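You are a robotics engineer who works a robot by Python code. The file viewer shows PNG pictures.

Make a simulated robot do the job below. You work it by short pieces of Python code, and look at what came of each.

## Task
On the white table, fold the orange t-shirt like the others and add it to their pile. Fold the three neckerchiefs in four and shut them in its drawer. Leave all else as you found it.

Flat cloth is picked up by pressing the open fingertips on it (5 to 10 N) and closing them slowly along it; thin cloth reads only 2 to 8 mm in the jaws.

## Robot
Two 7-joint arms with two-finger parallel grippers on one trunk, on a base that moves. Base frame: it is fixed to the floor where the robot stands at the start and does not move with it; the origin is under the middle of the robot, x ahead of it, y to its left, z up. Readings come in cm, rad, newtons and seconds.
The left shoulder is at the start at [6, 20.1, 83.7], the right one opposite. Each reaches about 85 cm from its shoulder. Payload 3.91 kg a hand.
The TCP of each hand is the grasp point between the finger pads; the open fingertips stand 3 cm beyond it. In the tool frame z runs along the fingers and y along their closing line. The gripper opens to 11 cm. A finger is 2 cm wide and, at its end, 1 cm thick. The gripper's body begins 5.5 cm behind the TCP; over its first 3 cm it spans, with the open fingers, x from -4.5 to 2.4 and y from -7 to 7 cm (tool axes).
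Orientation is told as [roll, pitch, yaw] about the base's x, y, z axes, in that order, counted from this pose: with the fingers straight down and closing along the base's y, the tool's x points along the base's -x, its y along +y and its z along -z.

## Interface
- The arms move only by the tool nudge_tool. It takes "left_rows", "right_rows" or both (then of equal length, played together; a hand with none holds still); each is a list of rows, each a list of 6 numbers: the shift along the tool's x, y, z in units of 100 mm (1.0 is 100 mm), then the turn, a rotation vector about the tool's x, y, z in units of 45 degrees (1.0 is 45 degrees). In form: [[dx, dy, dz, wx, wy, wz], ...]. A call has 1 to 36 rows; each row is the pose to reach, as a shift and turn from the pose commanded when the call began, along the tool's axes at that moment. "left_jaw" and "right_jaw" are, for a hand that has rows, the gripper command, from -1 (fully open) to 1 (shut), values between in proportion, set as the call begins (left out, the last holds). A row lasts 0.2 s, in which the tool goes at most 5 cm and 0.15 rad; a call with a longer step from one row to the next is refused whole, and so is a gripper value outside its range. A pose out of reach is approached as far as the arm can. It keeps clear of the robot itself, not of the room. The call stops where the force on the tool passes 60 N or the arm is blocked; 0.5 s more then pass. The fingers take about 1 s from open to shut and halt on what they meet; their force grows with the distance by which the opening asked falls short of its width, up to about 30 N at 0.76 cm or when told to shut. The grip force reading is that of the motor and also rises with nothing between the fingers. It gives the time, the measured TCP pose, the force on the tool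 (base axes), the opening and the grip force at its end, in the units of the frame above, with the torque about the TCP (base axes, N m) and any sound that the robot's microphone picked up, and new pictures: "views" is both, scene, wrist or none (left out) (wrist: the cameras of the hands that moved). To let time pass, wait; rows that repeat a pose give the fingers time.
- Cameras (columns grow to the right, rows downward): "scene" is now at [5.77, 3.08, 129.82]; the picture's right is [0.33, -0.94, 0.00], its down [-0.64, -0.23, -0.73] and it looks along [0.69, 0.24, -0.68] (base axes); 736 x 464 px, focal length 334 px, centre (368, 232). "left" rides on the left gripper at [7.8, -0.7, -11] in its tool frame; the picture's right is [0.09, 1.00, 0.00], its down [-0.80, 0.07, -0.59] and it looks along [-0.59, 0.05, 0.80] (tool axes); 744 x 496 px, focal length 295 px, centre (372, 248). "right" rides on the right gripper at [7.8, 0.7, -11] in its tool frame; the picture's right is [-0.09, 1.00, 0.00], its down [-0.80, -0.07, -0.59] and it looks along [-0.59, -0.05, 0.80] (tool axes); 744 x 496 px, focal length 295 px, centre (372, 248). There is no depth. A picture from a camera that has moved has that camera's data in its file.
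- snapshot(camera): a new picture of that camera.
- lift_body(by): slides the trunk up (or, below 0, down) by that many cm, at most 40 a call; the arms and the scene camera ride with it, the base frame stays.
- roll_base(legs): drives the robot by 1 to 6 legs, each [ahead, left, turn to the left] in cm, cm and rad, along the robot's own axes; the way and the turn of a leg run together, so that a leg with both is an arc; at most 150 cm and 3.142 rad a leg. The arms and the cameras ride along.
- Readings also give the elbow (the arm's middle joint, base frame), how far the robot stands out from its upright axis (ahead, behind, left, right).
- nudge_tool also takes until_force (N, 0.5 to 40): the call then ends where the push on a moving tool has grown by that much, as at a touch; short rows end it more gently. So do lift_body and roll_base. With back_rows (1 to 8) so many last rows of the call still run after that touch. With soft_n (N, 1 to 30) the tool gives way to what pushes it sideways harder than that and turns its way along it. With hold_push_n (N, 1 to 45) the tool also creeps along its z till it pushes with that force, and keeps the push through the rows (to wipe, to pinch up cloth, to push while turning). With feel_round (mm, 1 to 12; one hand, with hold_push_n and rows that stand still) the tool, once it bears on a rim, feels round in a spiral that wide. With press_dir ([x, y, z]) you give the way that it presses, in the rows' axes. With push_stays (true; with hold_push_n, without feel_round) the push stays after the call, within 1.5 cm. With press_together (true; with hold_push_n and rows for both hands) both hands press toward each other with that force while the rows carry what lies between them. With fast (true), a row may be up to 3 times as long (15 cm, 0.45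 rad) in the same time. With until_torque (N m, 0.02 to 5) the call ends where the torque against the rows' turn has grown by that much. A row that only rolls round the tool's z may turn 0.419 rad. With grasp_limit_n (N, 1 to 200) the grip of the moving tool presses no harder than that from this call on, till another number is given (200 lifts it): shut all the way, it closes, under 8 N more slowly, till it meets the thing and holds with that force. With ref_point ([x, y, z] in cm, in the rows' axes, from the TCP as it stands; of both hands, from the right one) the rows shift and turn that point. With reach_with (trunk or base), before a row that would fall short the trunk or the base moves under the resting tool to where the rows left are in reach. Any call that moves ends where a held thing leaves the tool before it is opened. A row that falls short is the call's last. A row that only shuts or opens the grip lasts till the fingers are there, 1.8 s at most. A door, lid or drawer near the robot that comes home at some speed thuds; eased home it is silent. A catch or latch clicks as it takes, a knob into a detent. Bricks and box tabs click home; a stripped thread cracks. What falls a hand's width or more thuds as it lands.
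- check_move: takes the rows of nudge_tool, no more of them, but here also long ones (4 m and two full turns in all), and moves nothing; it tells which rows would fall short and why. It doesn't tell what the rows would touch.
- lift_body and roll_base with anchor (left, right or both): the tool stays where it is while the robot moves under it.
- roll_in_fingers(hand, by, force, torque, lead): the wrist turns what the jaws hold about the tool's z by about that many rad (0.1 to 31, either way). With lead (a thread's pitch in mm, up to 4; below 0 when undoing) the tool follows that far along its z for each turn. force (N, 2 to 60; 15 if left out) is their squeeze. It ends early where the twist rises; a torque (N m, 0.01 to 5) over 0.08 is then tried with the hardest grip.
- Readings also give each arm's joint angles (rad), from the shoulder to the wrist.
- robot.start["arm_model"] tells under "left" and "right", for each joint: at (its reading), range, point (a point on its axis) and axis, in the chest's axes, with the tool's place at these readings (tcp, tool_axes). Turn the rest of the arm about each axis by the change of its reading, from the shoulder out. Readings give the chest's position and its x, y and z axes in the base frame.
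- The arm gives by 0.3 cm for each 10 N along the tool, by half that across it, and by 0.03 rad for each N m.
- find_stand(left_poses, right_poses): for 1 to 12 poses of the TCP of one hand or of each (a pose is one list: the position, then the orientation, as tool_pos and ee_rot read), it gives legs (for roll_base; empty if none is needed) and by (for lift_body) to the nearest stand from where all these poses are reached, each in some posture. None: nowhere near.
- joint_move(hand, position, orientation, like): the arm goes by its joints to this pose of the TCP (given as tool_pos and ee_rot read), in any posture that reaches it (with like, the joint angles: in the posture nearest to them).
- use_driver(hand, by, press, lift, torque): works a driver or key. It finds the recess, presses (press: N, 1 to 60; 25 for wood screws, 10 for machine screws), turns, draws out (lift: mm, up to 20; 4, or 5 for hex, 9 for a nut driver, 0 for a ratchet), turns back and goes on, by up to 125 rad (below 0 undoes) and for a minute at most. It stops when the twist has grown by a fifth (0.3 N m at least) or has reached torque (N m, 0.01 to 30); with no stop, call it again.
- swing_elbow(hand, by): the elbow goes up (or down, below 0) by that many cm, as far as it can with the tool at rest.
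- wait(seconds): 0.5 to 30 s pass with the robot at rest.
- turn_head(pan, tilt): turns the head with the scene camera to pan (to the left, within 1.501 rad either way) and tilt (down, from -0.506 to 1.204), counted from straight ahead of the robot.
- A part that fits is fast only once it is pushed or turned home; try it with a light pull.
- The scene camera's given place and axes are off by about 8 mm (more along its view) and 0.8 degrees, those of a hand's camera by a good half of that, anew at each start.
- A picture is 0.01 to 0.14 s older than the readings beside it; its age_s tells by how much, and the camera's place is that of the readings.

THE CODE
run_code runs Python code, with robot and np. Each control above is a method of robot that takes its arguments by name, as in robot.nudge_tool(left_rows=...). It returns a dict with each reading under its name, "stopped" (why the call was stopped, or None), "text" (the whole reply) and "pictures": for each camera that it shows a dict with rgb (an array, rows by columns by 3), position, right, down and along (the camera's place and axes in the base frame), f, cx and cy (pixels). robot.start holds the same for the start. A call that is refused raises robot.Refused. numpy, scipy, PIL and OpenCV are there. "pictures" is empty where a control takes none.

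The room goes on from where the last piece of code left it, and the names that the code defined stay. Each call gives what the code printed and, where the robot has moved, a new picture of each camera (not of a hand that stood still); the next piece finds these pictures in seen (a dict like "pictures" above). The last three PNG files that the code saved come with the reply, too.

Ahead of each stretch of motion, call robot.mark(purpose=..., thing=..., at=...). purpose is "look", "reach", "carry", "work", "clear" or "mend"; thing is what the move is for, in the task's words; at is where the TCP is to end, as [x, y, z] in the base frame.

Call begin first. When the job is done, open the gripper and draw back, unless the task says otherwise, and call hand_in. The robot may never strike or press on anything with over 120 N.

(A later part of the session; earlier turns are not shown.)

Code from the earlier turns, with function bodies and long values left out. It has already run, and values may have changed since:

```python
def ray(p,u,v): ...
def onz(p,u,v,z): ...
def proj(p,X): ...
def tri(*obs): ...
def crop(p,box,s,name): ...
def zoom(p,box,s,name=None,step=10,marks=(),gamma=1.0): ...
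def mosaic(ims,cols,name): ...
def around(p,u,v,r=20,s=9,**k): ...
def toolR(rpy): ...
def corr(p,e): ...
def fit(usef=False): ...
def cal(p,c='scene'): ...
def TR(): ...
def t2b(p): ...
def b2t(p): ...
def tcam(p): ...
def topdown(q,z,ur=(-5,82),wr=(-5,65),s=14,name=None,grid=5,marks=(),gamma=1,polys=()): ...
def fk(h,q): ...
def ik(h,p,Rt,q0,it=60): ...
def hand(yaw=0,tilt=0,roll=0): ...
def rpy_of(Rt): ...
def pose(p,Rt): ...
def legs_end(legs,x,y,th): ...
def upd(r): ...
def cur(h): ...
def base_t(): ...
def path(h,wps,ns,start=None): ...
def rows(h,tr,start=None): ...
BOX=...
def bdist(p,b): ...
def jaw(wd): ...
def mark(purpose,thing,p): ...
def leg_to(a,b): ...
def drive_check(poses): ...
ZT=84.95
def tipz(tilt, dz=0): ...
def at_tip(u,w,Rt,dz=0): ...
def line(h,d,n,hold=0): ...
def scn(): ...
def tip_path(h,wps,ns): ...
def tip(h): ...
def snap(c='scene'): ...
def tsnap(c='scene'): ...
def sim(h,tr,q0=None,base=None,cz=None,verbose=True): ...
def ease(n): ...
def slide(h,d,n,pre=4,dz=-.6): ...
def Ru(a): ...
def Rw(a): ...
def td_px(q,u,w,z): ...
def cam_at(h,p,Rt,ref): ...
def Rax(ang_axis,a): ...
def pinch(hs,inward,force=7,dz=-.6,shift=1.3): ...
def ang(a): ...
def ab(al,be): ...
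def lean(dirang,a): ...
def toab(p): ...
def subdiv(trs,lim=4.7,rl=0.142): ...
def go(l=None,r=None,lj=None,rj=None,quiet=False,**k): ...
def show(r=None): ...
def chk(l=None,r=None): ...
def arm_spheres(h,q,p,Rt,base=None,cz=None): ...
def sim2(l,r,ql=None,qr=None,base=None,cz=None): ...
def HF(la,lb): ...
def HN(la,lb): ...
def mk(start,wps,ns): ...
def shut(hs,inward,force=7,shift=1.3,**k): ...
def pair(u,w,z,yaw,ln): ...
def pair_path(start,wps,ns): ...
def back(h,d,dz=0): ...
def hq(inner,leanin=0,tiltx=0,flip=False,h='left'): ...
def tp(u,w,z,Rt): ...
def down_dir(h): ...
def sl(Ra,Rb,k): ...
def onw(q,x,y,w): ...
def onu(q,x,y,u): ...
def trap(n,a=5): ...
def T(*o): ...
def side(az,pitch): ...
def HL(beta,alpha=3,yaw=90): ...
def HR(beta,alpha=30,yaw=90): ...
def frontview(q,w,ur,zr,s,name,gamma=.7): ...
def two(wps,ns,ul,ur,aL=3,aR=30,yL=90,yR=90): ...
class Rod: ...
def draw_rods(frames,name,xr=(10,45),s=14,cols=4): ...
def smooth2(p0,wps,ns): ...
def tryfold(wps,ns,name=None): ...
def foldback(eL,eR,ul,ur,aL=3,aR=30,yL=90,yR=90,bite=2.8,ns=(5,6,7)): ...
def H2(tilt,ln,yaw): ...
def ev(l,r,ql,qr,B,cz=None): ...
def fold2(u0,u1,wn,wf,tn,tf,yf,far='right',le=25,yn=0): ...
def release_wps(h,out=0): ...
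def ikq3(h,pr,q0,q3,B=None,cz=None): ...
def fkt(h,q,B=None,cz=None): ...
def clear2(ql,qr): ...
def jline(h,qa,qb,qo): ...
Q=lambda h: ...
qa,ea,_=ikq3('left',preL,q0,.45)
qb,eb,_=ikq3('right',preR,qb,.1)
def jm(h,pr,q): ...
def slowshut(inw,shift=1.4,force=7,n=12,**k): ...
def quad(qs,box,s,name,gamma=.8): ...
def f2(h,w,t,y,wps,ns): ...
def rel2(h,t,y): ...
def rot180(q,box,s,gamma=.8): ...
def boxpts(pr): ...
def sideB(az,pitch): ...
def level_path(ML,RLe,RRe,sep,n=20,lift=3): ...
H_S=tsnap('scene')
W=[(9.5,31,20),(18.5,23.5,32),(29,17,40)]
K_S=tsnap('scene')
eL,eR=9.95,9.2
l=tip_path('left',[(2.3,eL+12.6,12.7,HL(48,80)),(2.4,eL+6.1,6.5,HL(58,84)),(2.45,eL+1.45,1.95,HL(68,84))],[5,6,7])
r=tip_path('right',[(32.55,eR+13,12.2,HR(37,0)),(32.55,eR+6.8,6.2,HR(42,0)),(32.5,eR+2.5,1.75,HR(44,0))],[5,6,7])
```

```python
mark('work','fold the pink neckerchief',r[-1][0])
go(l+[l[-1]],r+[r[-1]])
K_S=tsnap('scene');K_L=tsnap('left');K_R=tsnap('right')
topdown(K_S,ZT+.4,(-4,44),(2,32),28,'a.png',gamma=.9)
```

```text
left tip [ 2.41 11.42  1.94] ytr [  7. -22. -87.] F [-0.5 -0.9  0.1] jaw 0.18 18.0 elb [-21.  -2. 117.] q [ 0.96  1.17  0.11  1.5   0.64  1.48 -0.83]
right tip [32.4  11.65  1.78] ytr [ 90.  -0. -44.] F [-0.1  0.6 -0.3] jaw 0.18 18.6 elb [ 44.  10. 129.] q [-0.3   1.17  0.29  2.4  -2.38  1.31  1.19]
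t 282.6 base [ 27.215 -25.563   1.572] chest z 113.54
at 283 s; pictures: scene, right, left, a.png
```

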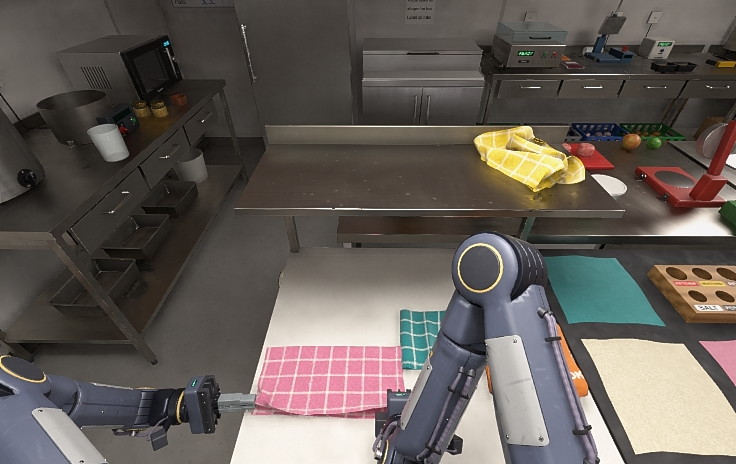

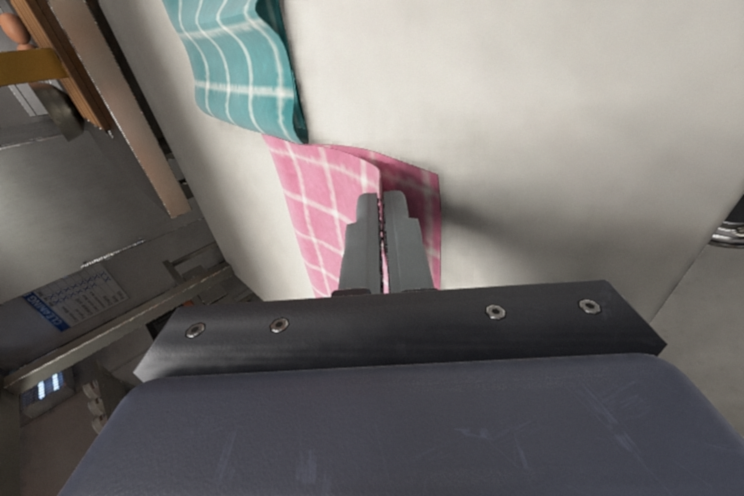

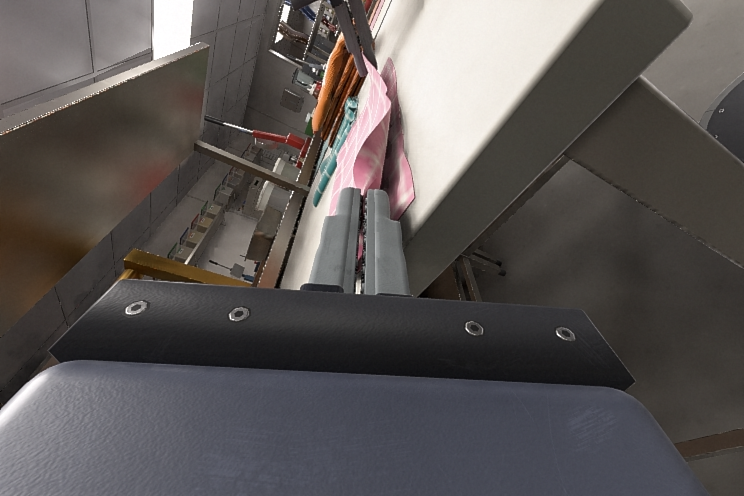

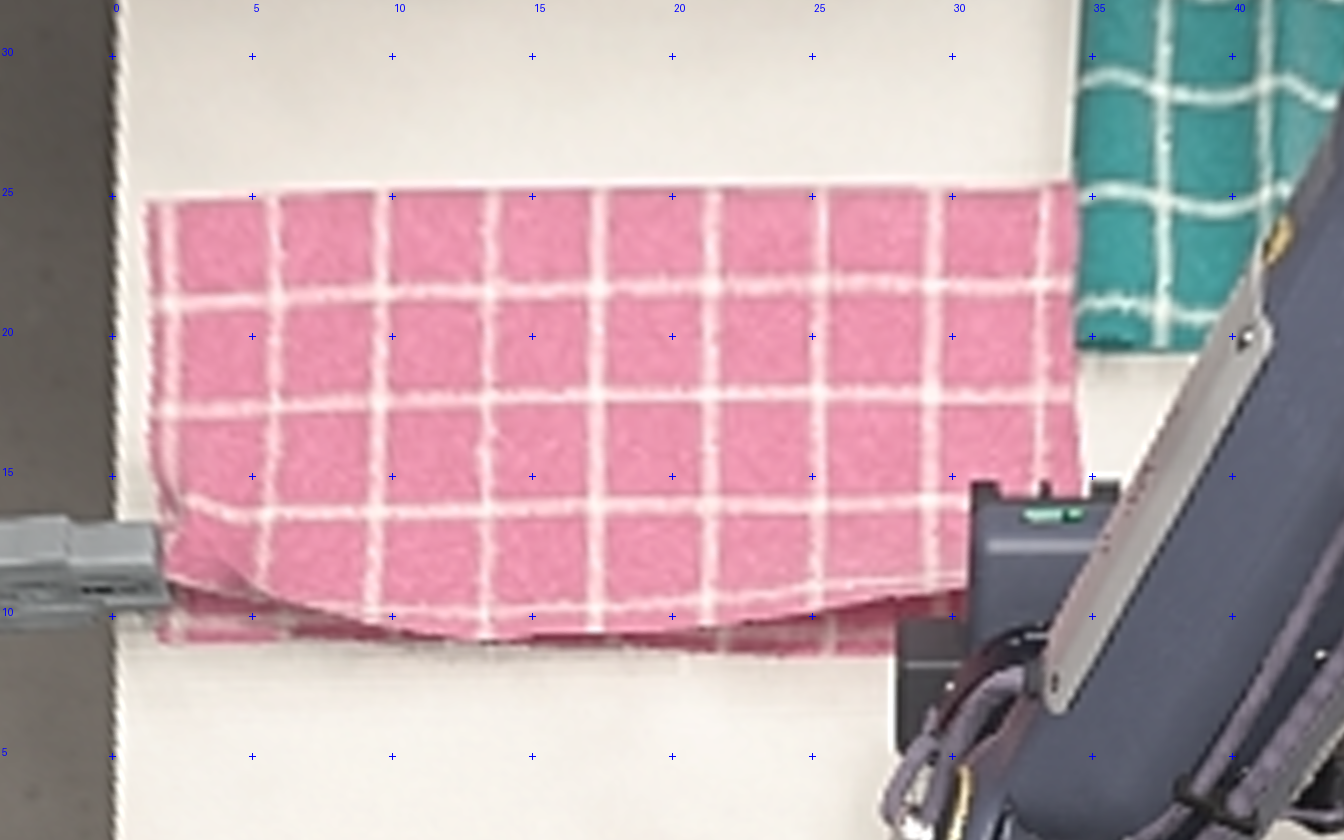

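```python
TN,TF_,YN,YF=16,9,0,176
RLp=H2(TN,3.5,YN);RRp=H2(TF_,3.5,YF)
Rl=cur('left')[1];Rr=cur('right')[1]; tl=tip('left')+[0,0,ZT]
wr_,nr=release_wps('right',.3)
l=path('left',[tp(*(tl+[-.4,0,.2]),Rl),tp(*(tl+[-3.2,-.3,.5]),Rl),tp(-2,10.5,ZT+5,sl(Rl,RLp,.3)),tp(2.2,9.4,ZT+6,RLp)],[2,4,4,12])
r=path('right',wr_+[tp(27,12,ZT+9,sl(Rr,RRp,.45)),tp(2.4,22.5,ZT+6,RRp)],nr+[6,9])
ql,qr=sim2(l,r)
l2,r2=fold2(4,31.6,11,23.9,TN,TF_,YF,'right',25,YN)
print(ev([l[-1]]+l2,[r[-1]]+r2,ql,qr,base_t())[0])
for q3r in(-.1,.3):
    b,eb,elb=ikq3('right',r[-1],qb,q3r); print(b.round(2),ev([l[-1]]+l2,[r[-1]]+r2,ql,b,base_t())[0])
```

```text
left ikerr 0.00 reach 24..49 dq 0.27 j6 0.01..1.57 {} q [-0.19  0.43 -0.5   2.41  0.15  0.01 -0.43]
right ikerr 0.00 reach 20..60 dq 0.32 j6 0.67..1.44 {'top': (3.8, 'body', 0)} q [-0.65  1.52  0.56  0.77 -1.02  1.31 -1.86]
arms (2.7, 'bo', 'bo', 19) j7 [-0.93 -1.86] [-0.43  1.31]
{'err': 0.0, 'reach': 60, 'arms': (1.0, 'fo', 'sh', 23), 'j7': array([0.47, 2.11]), 'q2': array([1.55, 1.57]), 'dq': 0.25}
[-0.89  1.47 -0.1   0.77 -0.31  1.14 -2.08] {'err': 0.0, 'reach': 60, 'arms': (-0.1, 'fo', 'up', 23), 'j7': array([0.47, 2.76]), 'q2': array([1.55, 1.51]), 'dq': 0.25}
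[-0.74  1.48  0.3   0.77 -0.75  1.23 -1.93] {'err': 0.0, 'reach': 60, 'arms': (1.0, 'fo', 'sh', 23), 'j7': array([0.47, 2.34]), 'q2': array([1.55, 1.53]), 'dq': 0.25}
at 283 s; pictures: none, as the robot has not moved
```

```python
l=path('left',[tp(*(tl+[-.4,0,.2]),Rl),tp(*(tl+[-3.2,-.3,.5]),Rl),tp(-3,9,ZT+8,sl(Rl,RLp,.25))],[2,4,16])
ql,qr=sim2(l,r)
preL=tp(2.2,9.4,ZT+6,RLp)
best=None
for seed in (ql,qa):
    a,ea,ela=ikq3('left',preL,seed,.4); print(a.round(2),ea,ela,ev([preL]+l2,[r[-1]]+r2,a,qr,base_t())[0]); jline('left',ql,a,qr)
```

```text
left ikerr 0.00 reach 43..49 dq 0.03 j6 1.34..1.57 {} q [ 0.94  0.76  0.05  1.7   0.53  1.34 -0.88]
right ikerr 0.00 reach 20..60 dq 0.32 j6 0.67..1.44 {'top': (3.8, 'body', 0)} q [-0.65  1.52  0.56  0.77 -1.02  1.31 -1.86]
arms (5.6, 'bo', 'bo', 21) j7 [-0.88 -1.86] [-0.8   1.31]
[ 0.61  0.41  0.4   2.41 -1.59  0.35  1.22] 0.0004971080270879246 [-11.  -9. 140.] {'err': 0.0, 'reach': 60, 'arms': (4.6, 'bo', 'bo', 1), 'j7': array([1.78, 2.11]), 'q2': array([1.27, 1.57]), 'dq': 0.44}
left lowest tip 1.9 arms 4.3 {'top': (3.6, 'fi')} dq [-0.32 -0.35  0.35  0.7  -2.12 -0.99  2.1 ]
[ 0.61  0.41  0.4   2.41 -1.59  0.35  1.22] 0.00124157850498561 [-11.  -9. 140.] {'err': 0.0, 'reach': 60, 'arms': (4.6, 'bo', 'bo', 1), 'j7': array([1.78, 2.11]), 'q2': array([1.27, 1.57]), 'dq': 0.44}
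left lowest tip 1.9 arms 4.3 {'top': (3.6, 'fi')} dq [-0.32 -0.35  0.35  0.7  -2.12 -0.99  2.1 ]
at 283 s; pictures: none, as the robot has not moved
```

```python
mark('clear','pink neckerchief',r[-1][0])
go(l,r,lj=jaw(1.4),rj=jaw(1.6),quiet=True)
preL=tp(2.2,9.2,ZT+7,RLp); a,ea,ela=ikq3('left',preL,a,.4); jline('left',Q('left'),a,Q('right'))
mark('reach','left end of the pink neckerchief',preL[0]); show(jm('left',preL,a))
K_S=tsnap('scene');K_L=tsnap('left');K_R=tsnap('right')
topdown(K_L,ZT+.35,(-2,22),(4,30),36,'b.png',grid=2,gamma=1)
topdown(K_R,ZT+.35,(-2,22),(4,30),36,'c.png',grid=2,gamma=1)
```

```text
left lowest tip 2.7 arms 4.0 {'top': (3.9, 'fi')} dq [-0.34 -0.39  0.34  0.71 -2.   -1.    1.99]
left tip [2.21 9.19 7.  ] ytr [ 1. 16. -4.] F [-0.3 -0.3 -0.1] jaw 1.37 0.1 elb [ -9. -10. 141.] q [ 0.56  0.35  0.35  2.42 -1.46  0.32  1.1 ]
right tip [ 2.42 22.42  6.18] ytr [177. -10.   3.] F [ 0.7  0.3 -0.2] jaw 1.59 0.1 elb [ 29.   7. 123.] q [-0.66  1.51  0.55  0.78 -1.02  1.3  -1.86]
t 290.7 base [ 27.215 -25.563   1.572] chest z 113.56
at 291 s; pictures: scene, right, left, b.png, c.png
```

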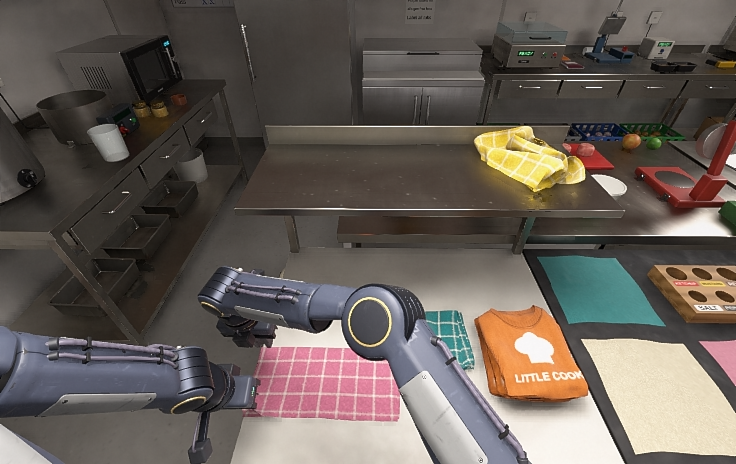

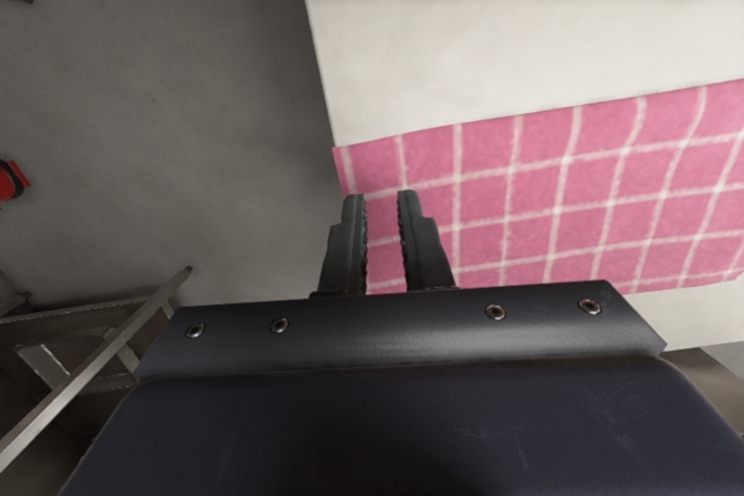

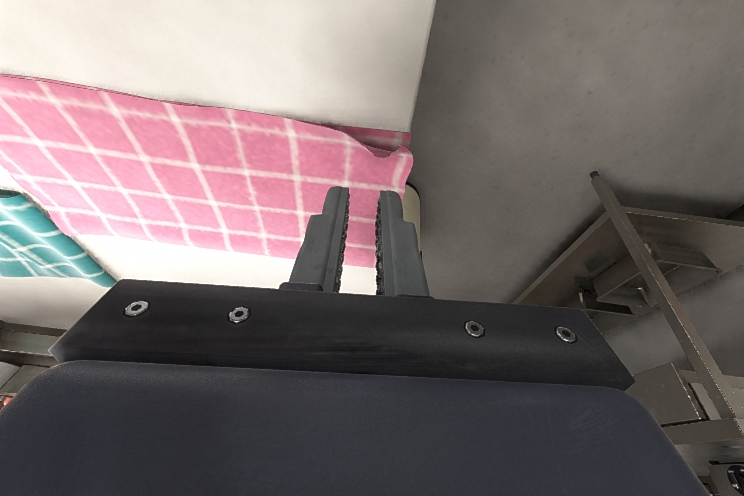

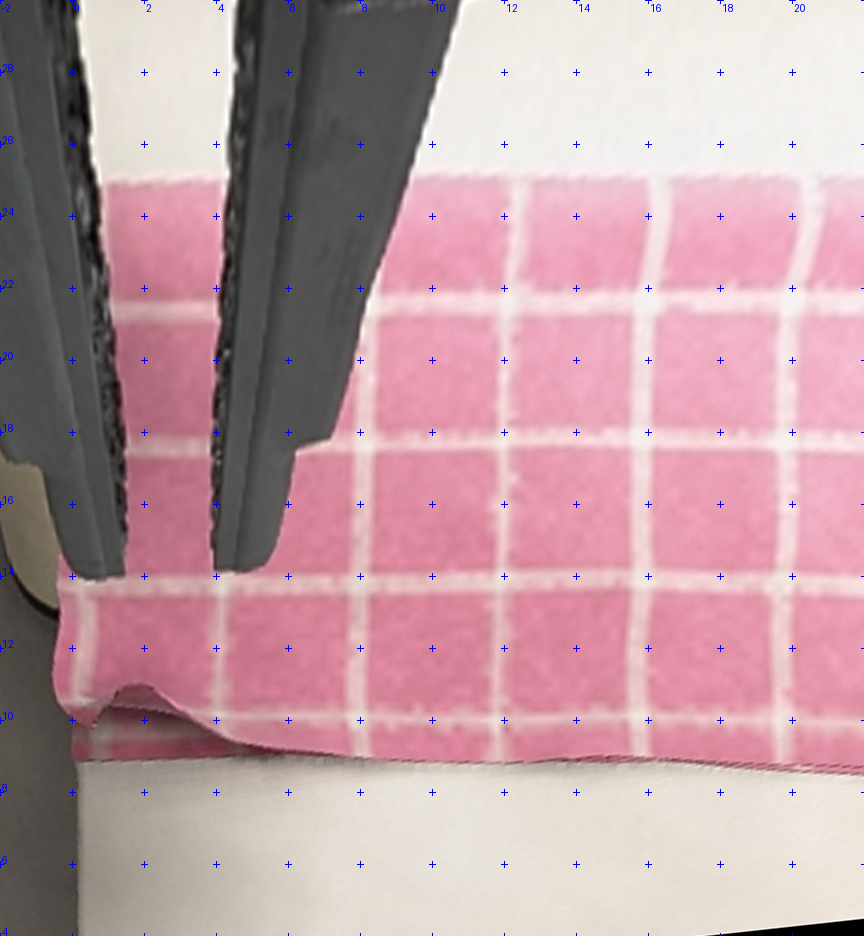

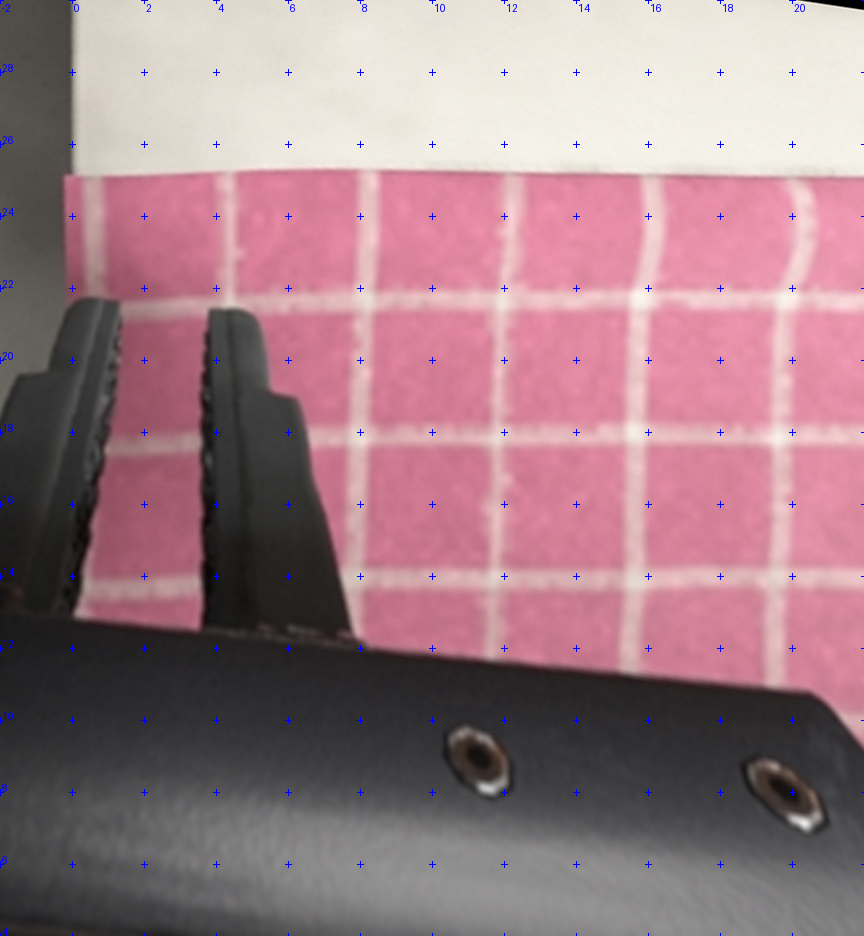

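```python
B=(22.2,-25.6,np.pi/2)
TN,TF_=17,11
RLp=H2(TN,10,YN);RRp=H2(TF_,10,YF)
l=[cur('left')]*2+path('left',[tp(1.3,11.3,ZT+.3,RLp),tp(-.4,11.3,ZT+.4,RLp)],[5,3]); r=[cur('right')]*2+path('right',[tp(1.3,23.8,ZT+.3,RRp),tp(-.4,23.8,ZT+.4,RRp)],[5,3])
l2,r2=fold2(-.4,27,11.3,23.8,TN,TF_,YF,'right',25,YN)
print(ev(l+l2,r+r2,Q('left'),Q('right'),B)[0])
zoom(K_L,(300,100,440,200),9,'a.png',10)
for x,y in((410,132),(413,146),(414,165),(411,175)): print(onz(K_L,x,y,ZT+.1).round(2))
for x,y in((335,146),(325,90),(315,45)): print(onz(K_R,x,y,ZT).round(2))
for x,y in((411,125),(423,65),(433,15)): print(onz(K_L,x,y,ZT).round(2))
```

```text
{'err': 0.0, 'reach': 61, 'arms': (3.9, 'wr', 'fo', 9), 'j7': array([1.79, 2.06]), 'q2': array([1.26, 1.64]), 'dq': 0.21}
[ 0.11  8.94 85.05]
[-0.29  9.92 85.05]
[-0.67 11.42 85.05]
[-0.62 12.33 85.05]
[-0.01 25.16 84.95]
[ 0.07 28.56 84.95]
[ 0.02 30.96 84.95]
[ 0.13  8.51 84.95]
[ 0.15  4.98 84.95]
[ 0.17  2.75 84.95]
at 291 s; pictures: a.png
```

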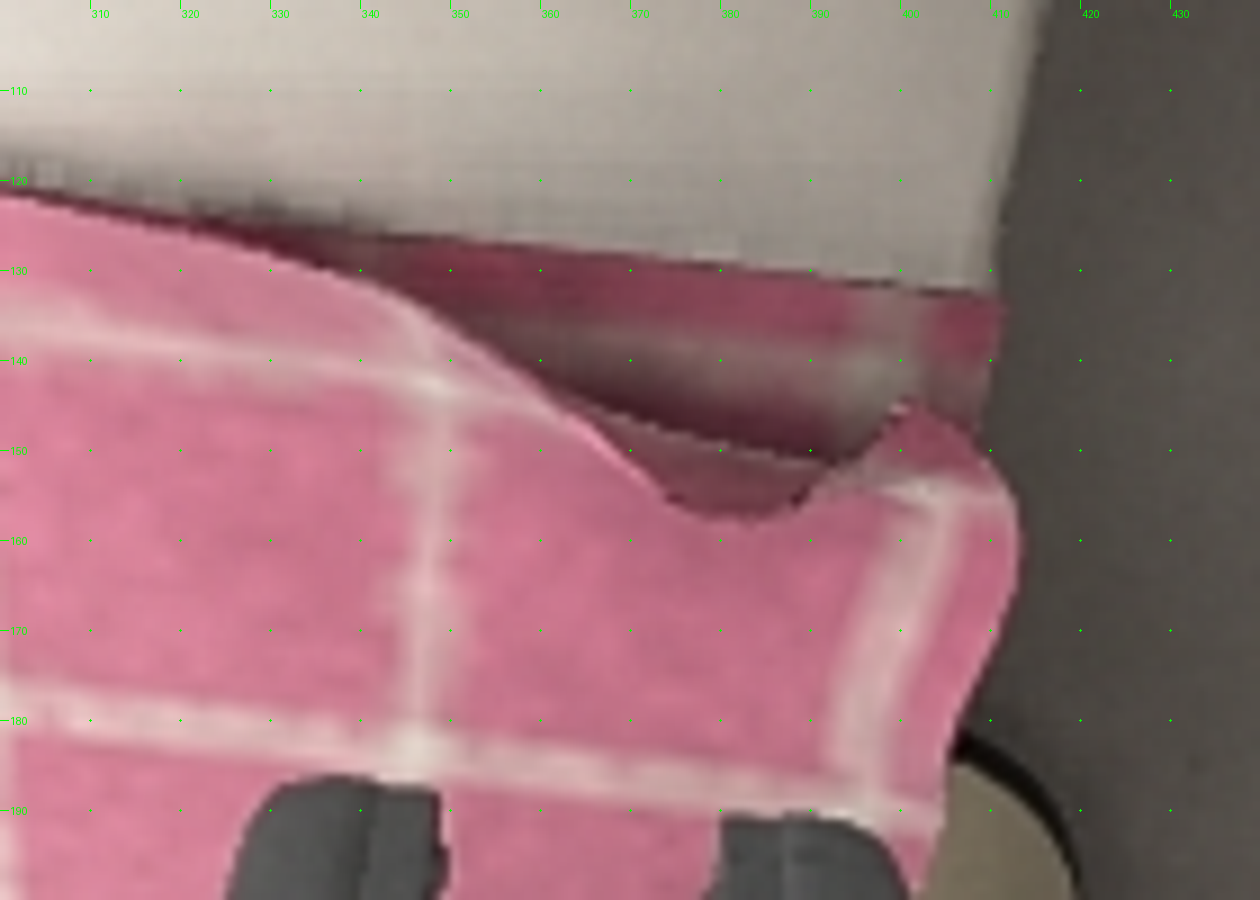

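```python
mark('reach','left end of the pink neckerchief',cur('right')[0])
show(upd(robot.roll_base(legs=[leg_to(base_t(),B)],anchor='both')))
l=path('left',[tp(1.0,10.8,ZT+3,RLp),tp(1.05,11.3,ZT+.75,RLp)],[4,3]); r=path('right',[tp(1.05,23.4,ZT+3,RRp),tp(1.1,23.7,ZT+.65,RRp)],[4,3])
mark('reach','left end of the pink neckerchief',l[-1][0])
go(l,r,lj=jaw(3.9),rj=jaw(3.6),quiet=True,grasp_limit_n=20)
go(line('left',[0,0,-.5],1,4),line('right',[0,0,-.5],1,4),hold_push_n=6)
a=tsnap('left');b=tsnap('right')
quad([a,b],(270,110,480,290),3.4,'a.png',gamma=1)
```

```text
left tip [2.32 9.21 7.02] ytr [ 1. 16. -4.] F [-0.1 -0.4 -0.2] jaw 1.37 0.1 elb [-13.  -7. 141.] q [ 0.4   0.42  0.4   2.44 -1.61  0.42  1.44]
right tip [ 2.54 22.45  6.2 ] ytr [177. -10.   3.] F [-0.4  0.5  0. ] jaw 1.59 0.0 elb [ 29.   9. 125.] q [-0.54  1.39  0.55  1.04 -1.06  1.22 -1.78]
t 292.4 base [ 22.565 -25.915   1.57 ] chest z 113.6
left tip [ 1.1  11.4   0.18] ytr [  3.  17. -11.] F [-1.4 -0.6  6.3] jaw 3.89 0.1 elb [-19.  -3. 133.] q [ 0.68  0.71  0.44  2.34 -2.16  0.39  1.73]
right tip [ 1.08 23.74  0.08] ytr [178. -12.  10.] F [ 0.  -0.1  5.3] jaw 3.59 0.7 elb [ 24.   7. 119.] q [-0.63  1.6   0.48  0.77 -1.08  1.28 -1.85]
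t 295.6 base [ 22.574 -25.919   1.57 ] chest z 113.59
at 296 s; pictures: scene, right, left, a.png
```

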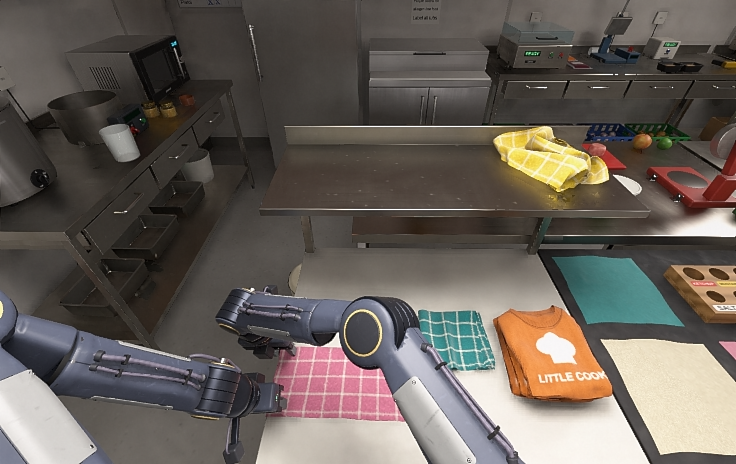

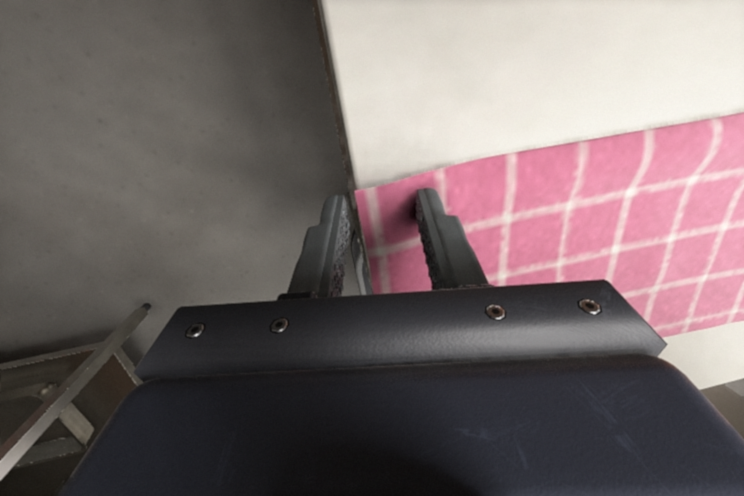

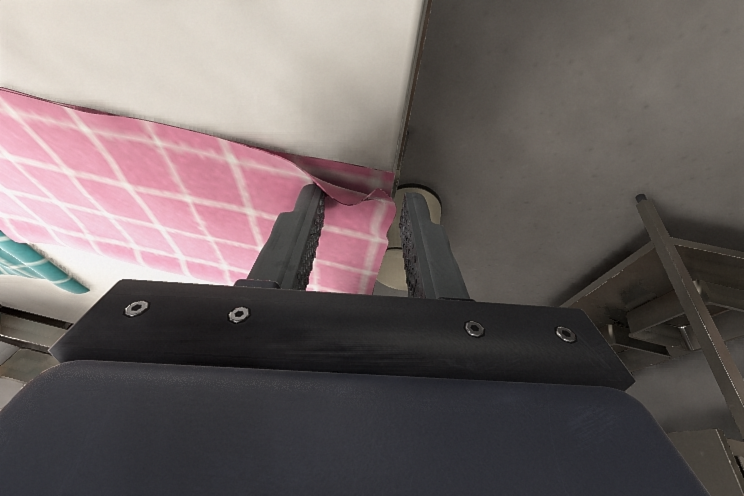

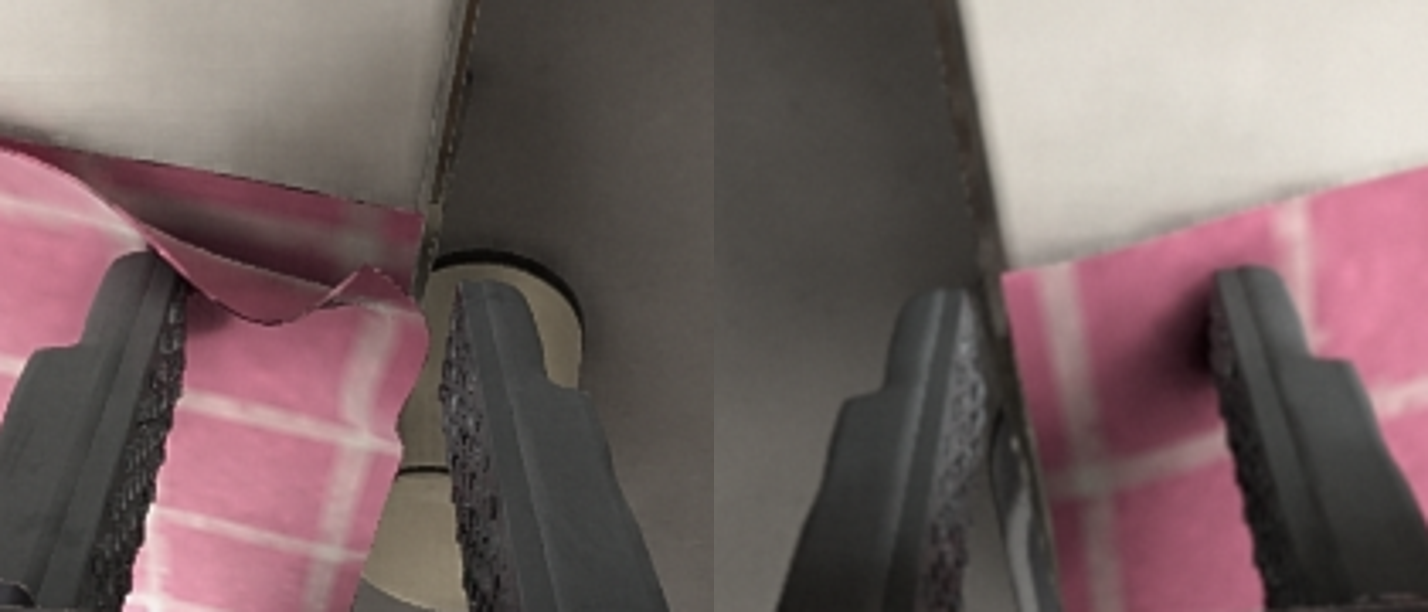

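```python
b={}
for h in('left','right'):
    p,Rt=cur(h); du=-.5-tip(h)[0]; b[h]=[(p+np.array([du,0,.1])*k,Rt) for k in np.clip((np.arange(14)+1.5)/11.5,0,1)]
go(b['left'],b['right'],lj=1,rj=1,hold_push_n=6,grasp_limit_n=7.5)
c=tsnap('left');d=tsnap('right')
quad([c,d],(270,110,480,290),3.4,'a.png',gamma=1)
```

```text
left tip [-0.51 11.4   0.41] ytr [  3.  17. -11.] F [0.7 0.  5.7] jaw 1.44 7.1 elb [-19.  -4. 134.] q [ 0.68  0.67  0.39  2.33 -2.12  0.32  1.66]
right tip [-0.46 23.75  0.31] ytr [178. -12.   9.] F [ 1.1 -1.3  8.7] jaw 0.63 5.4 elb [ 22.   7. 119.] q [-0.67  1.64  0.48  0.68 -1.07  1.31 -1.88]
t 298.9 base [ 22.574 -25.919   1.57 ] chest z 113.6
at 299 s; pictures: scene, right, left, a.png
```

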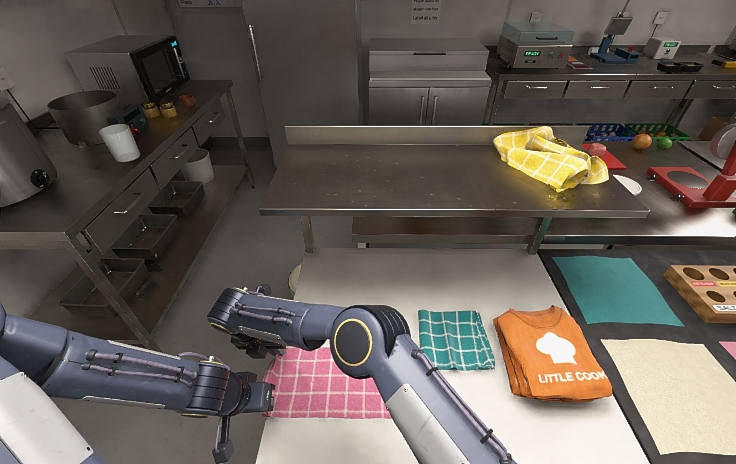

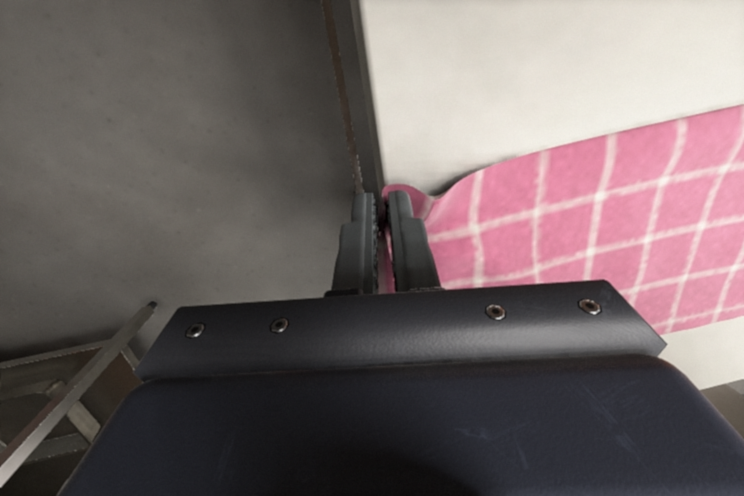

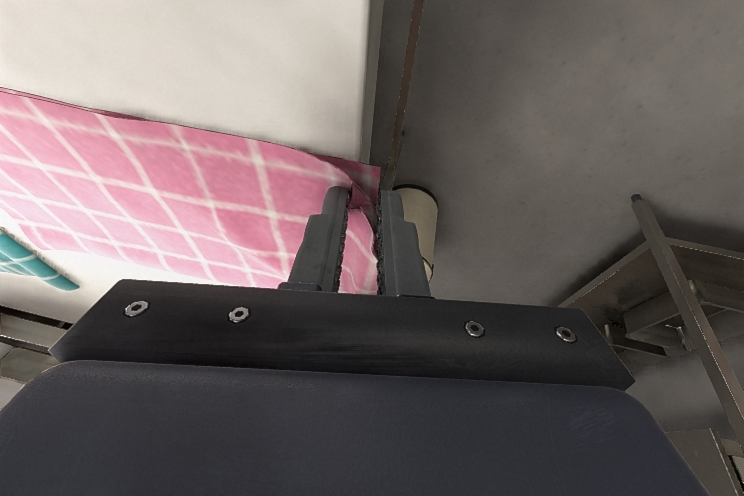

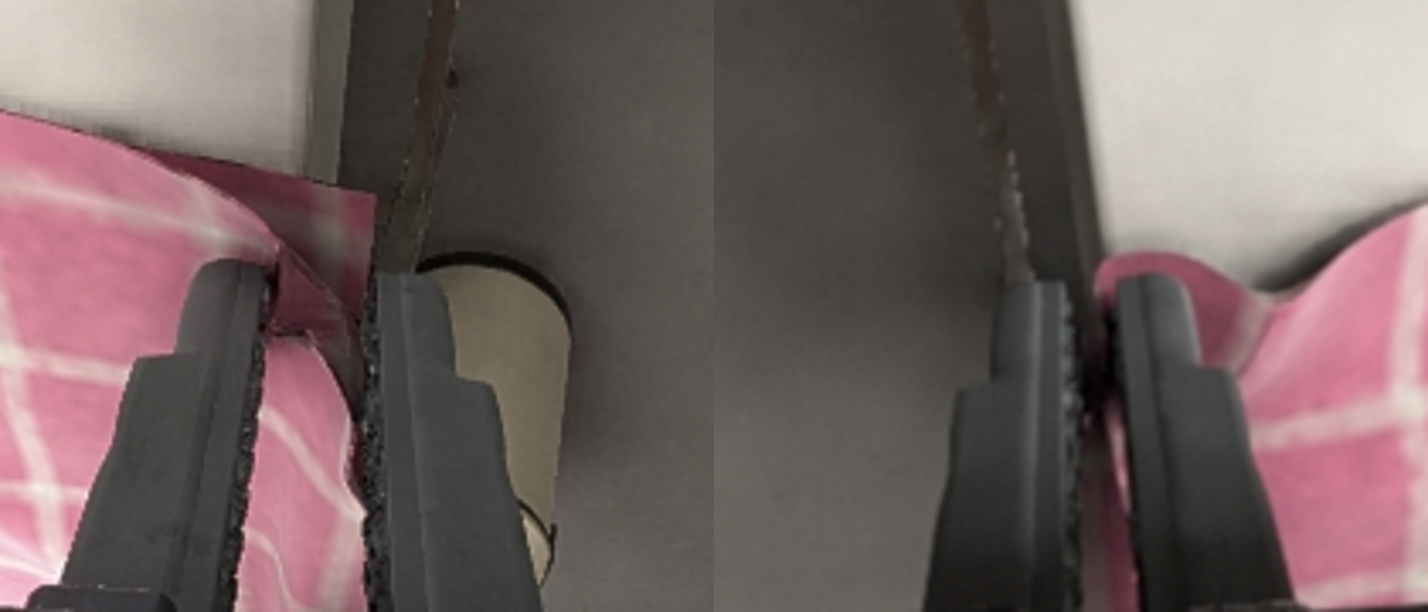

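```python
show(upd(robot.wait(seconds=.5)))
c=tsnap('left');d=tsnap('right')
zoom(c,(290,130,430,290),6.5,'a.png',10,gamma=.8);zoom(d,(330,150,480,290),6.5,'b.png',10,gamma=.8)
topdown(c,ZT+.2,(-4,20),(4,28),36,'c.png',grid=2,gamma=1)
```

```text
left tip [-0.49 11.4   0.41] ytr [  3.  17. -11.] F [ 0.1 -0.   6.1] jaw 1.44 6.9 elb [-19.  -3. 134.] q [ 0.68  0.67  0.39  2.33 -2.12  0.32  1.66]
right tip [-0.46 23.75  0.31] ytr [178. -12.   9.] F [ 0.8 -1.   8.7] jaw 0.63 4.8 elb [ 22.   7. 119.] q [-0.67  1.64  0.48  0.68 -1.07  1.31 -1.88]
t 299.4 base [ 22.574 -25.919   1.57 ] chest z 113.6
at 299 s; pictures: scene, a.png, b.png, c.png
```

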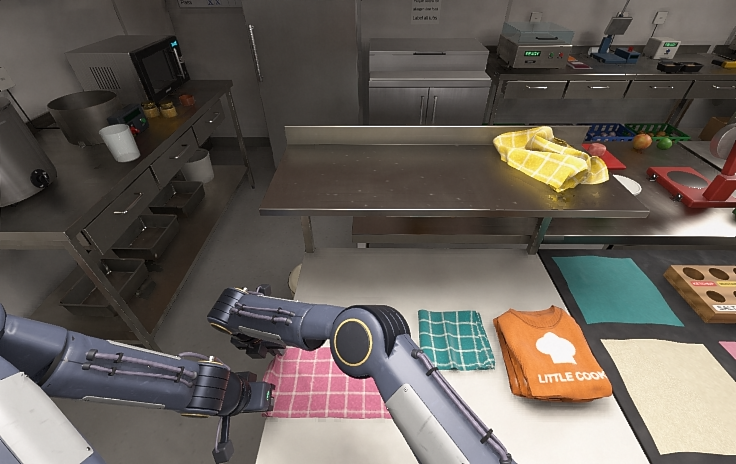

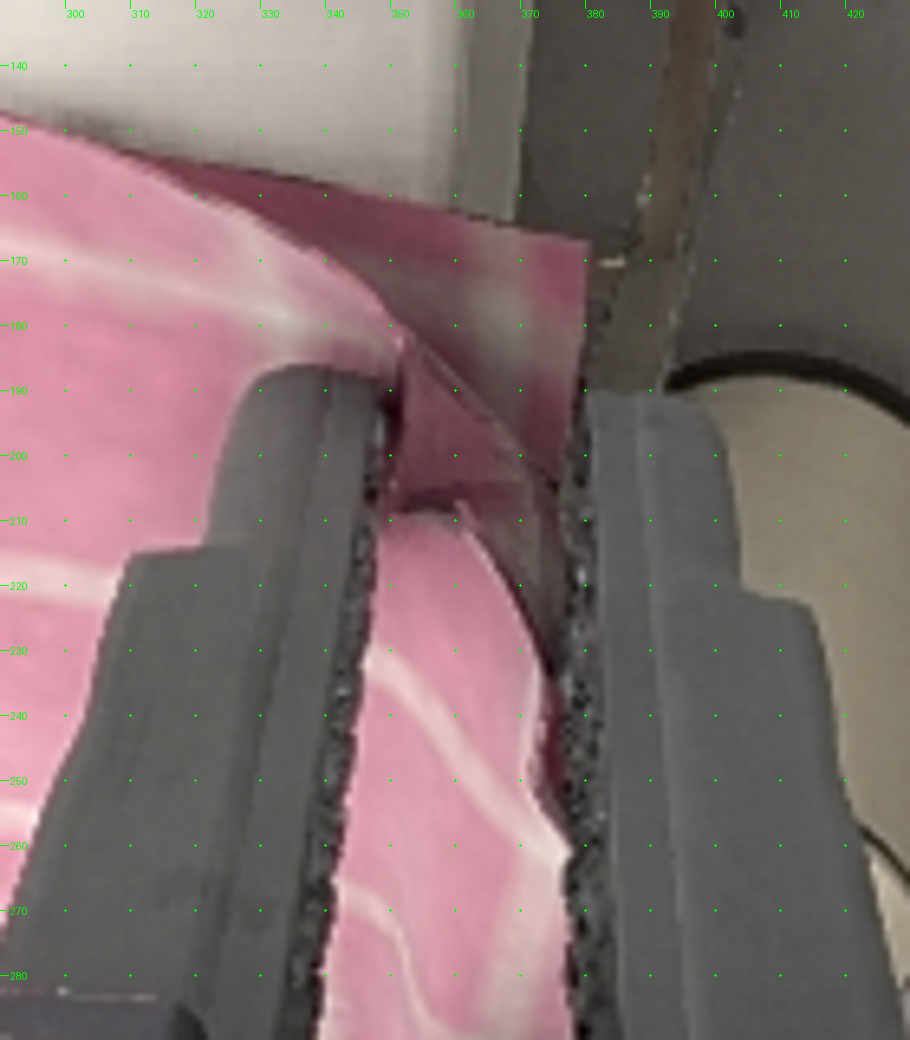

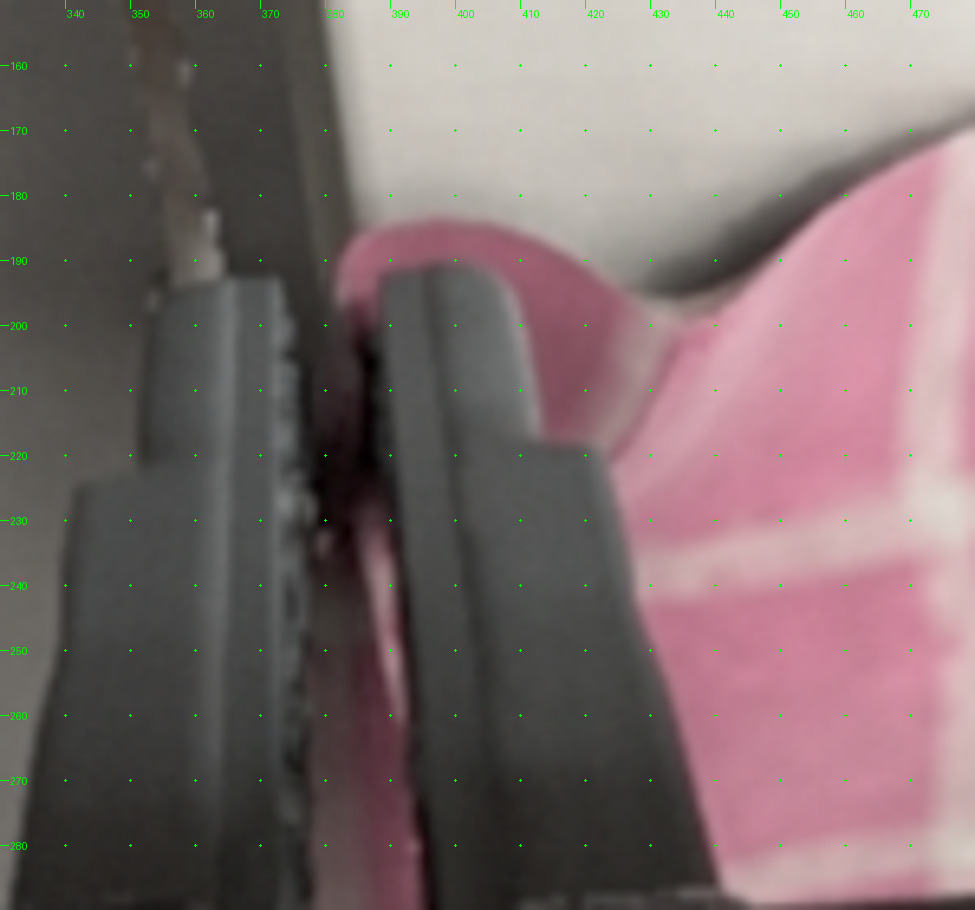

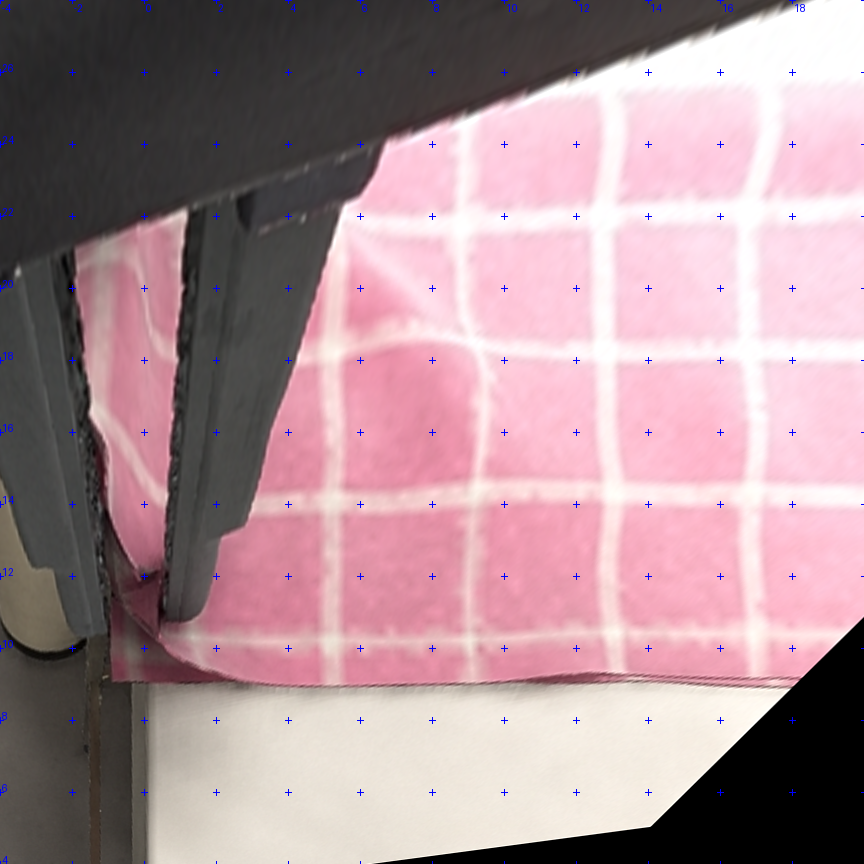

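```python
mark('mend','left end of the pink neckerchief',cur('left')[0]+[-3,0,-1])
go(None,[cur('right')]*1,rj=1,grasp_limit_n=20,quiet=True)
go(line('left',[-1.4,0,.2],3),line('right',[-1.4,0,.25],3),quiet=True)
def atE(E,gap,lam,tilt,yaw=0):
    Rt=H2(tilt,lam,yaw); c=np.array([np.cos(np.radians(lam)),0,np.sin(np.radians(lam))]); return tp(*(np.array([E[0],E[1],ZT+E[2]])-c*gap/2),Rt)
l=path('left',[atE((-.7,11.35,1.2),3.0,22,15),atE((-.2,11.2,.75),3.8,50,12)],[3,5])
ql,qr=sim2(l,[cur('right')]*8)
go(l,None,lj=jaw(3.8))
c=tsnap('left');d=tsnap('right')
quad([c,d],(270,110,480,290),3.4,'a.png',gamma=.9)
```

```text
left ikerr 0.00 reach 28..37 dq 0.21 j6 -0.87..0.10 {} q [ 0.61  0.85 -0.2   1.93 -2.19 -0.87  1.63]
right ikerr 0.00 reach 63..63 dq 0.04 j6 1.35..1.35 {} q [-0.71  1.71  0.49  0.53 -1.05  1.35 -1.94]
arms (3.4, 'bo', 'bo', 4) j7 [ 1.46 -1.94] [ 1.63 -1.94]
left tip [-1.42 11.11 -0.7 ] ytr [  9.   8. -51.] F [ 0.1 -0.6  0.2] jaw 3.85 0.0 elb [-20.  -0. 130.] q [ 0.66  0.83 -0.13  1.96 -2.22 -0.82  1.63]
right tip [-1.86 23.74  0.21] ytr [178. -12.  10.] F [-0.3  0.   0.4] jaw 0.22 17.5 elb [ 21.   6. 117.] q [-0.71  1.69  0.49  0.58 -1.06  1.34 -1.91]
t 303.1 base [ 22.574 -25.919   1.57 ] chest z 113.57
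at 303 s; pictures: scene, right, left, a.png
```

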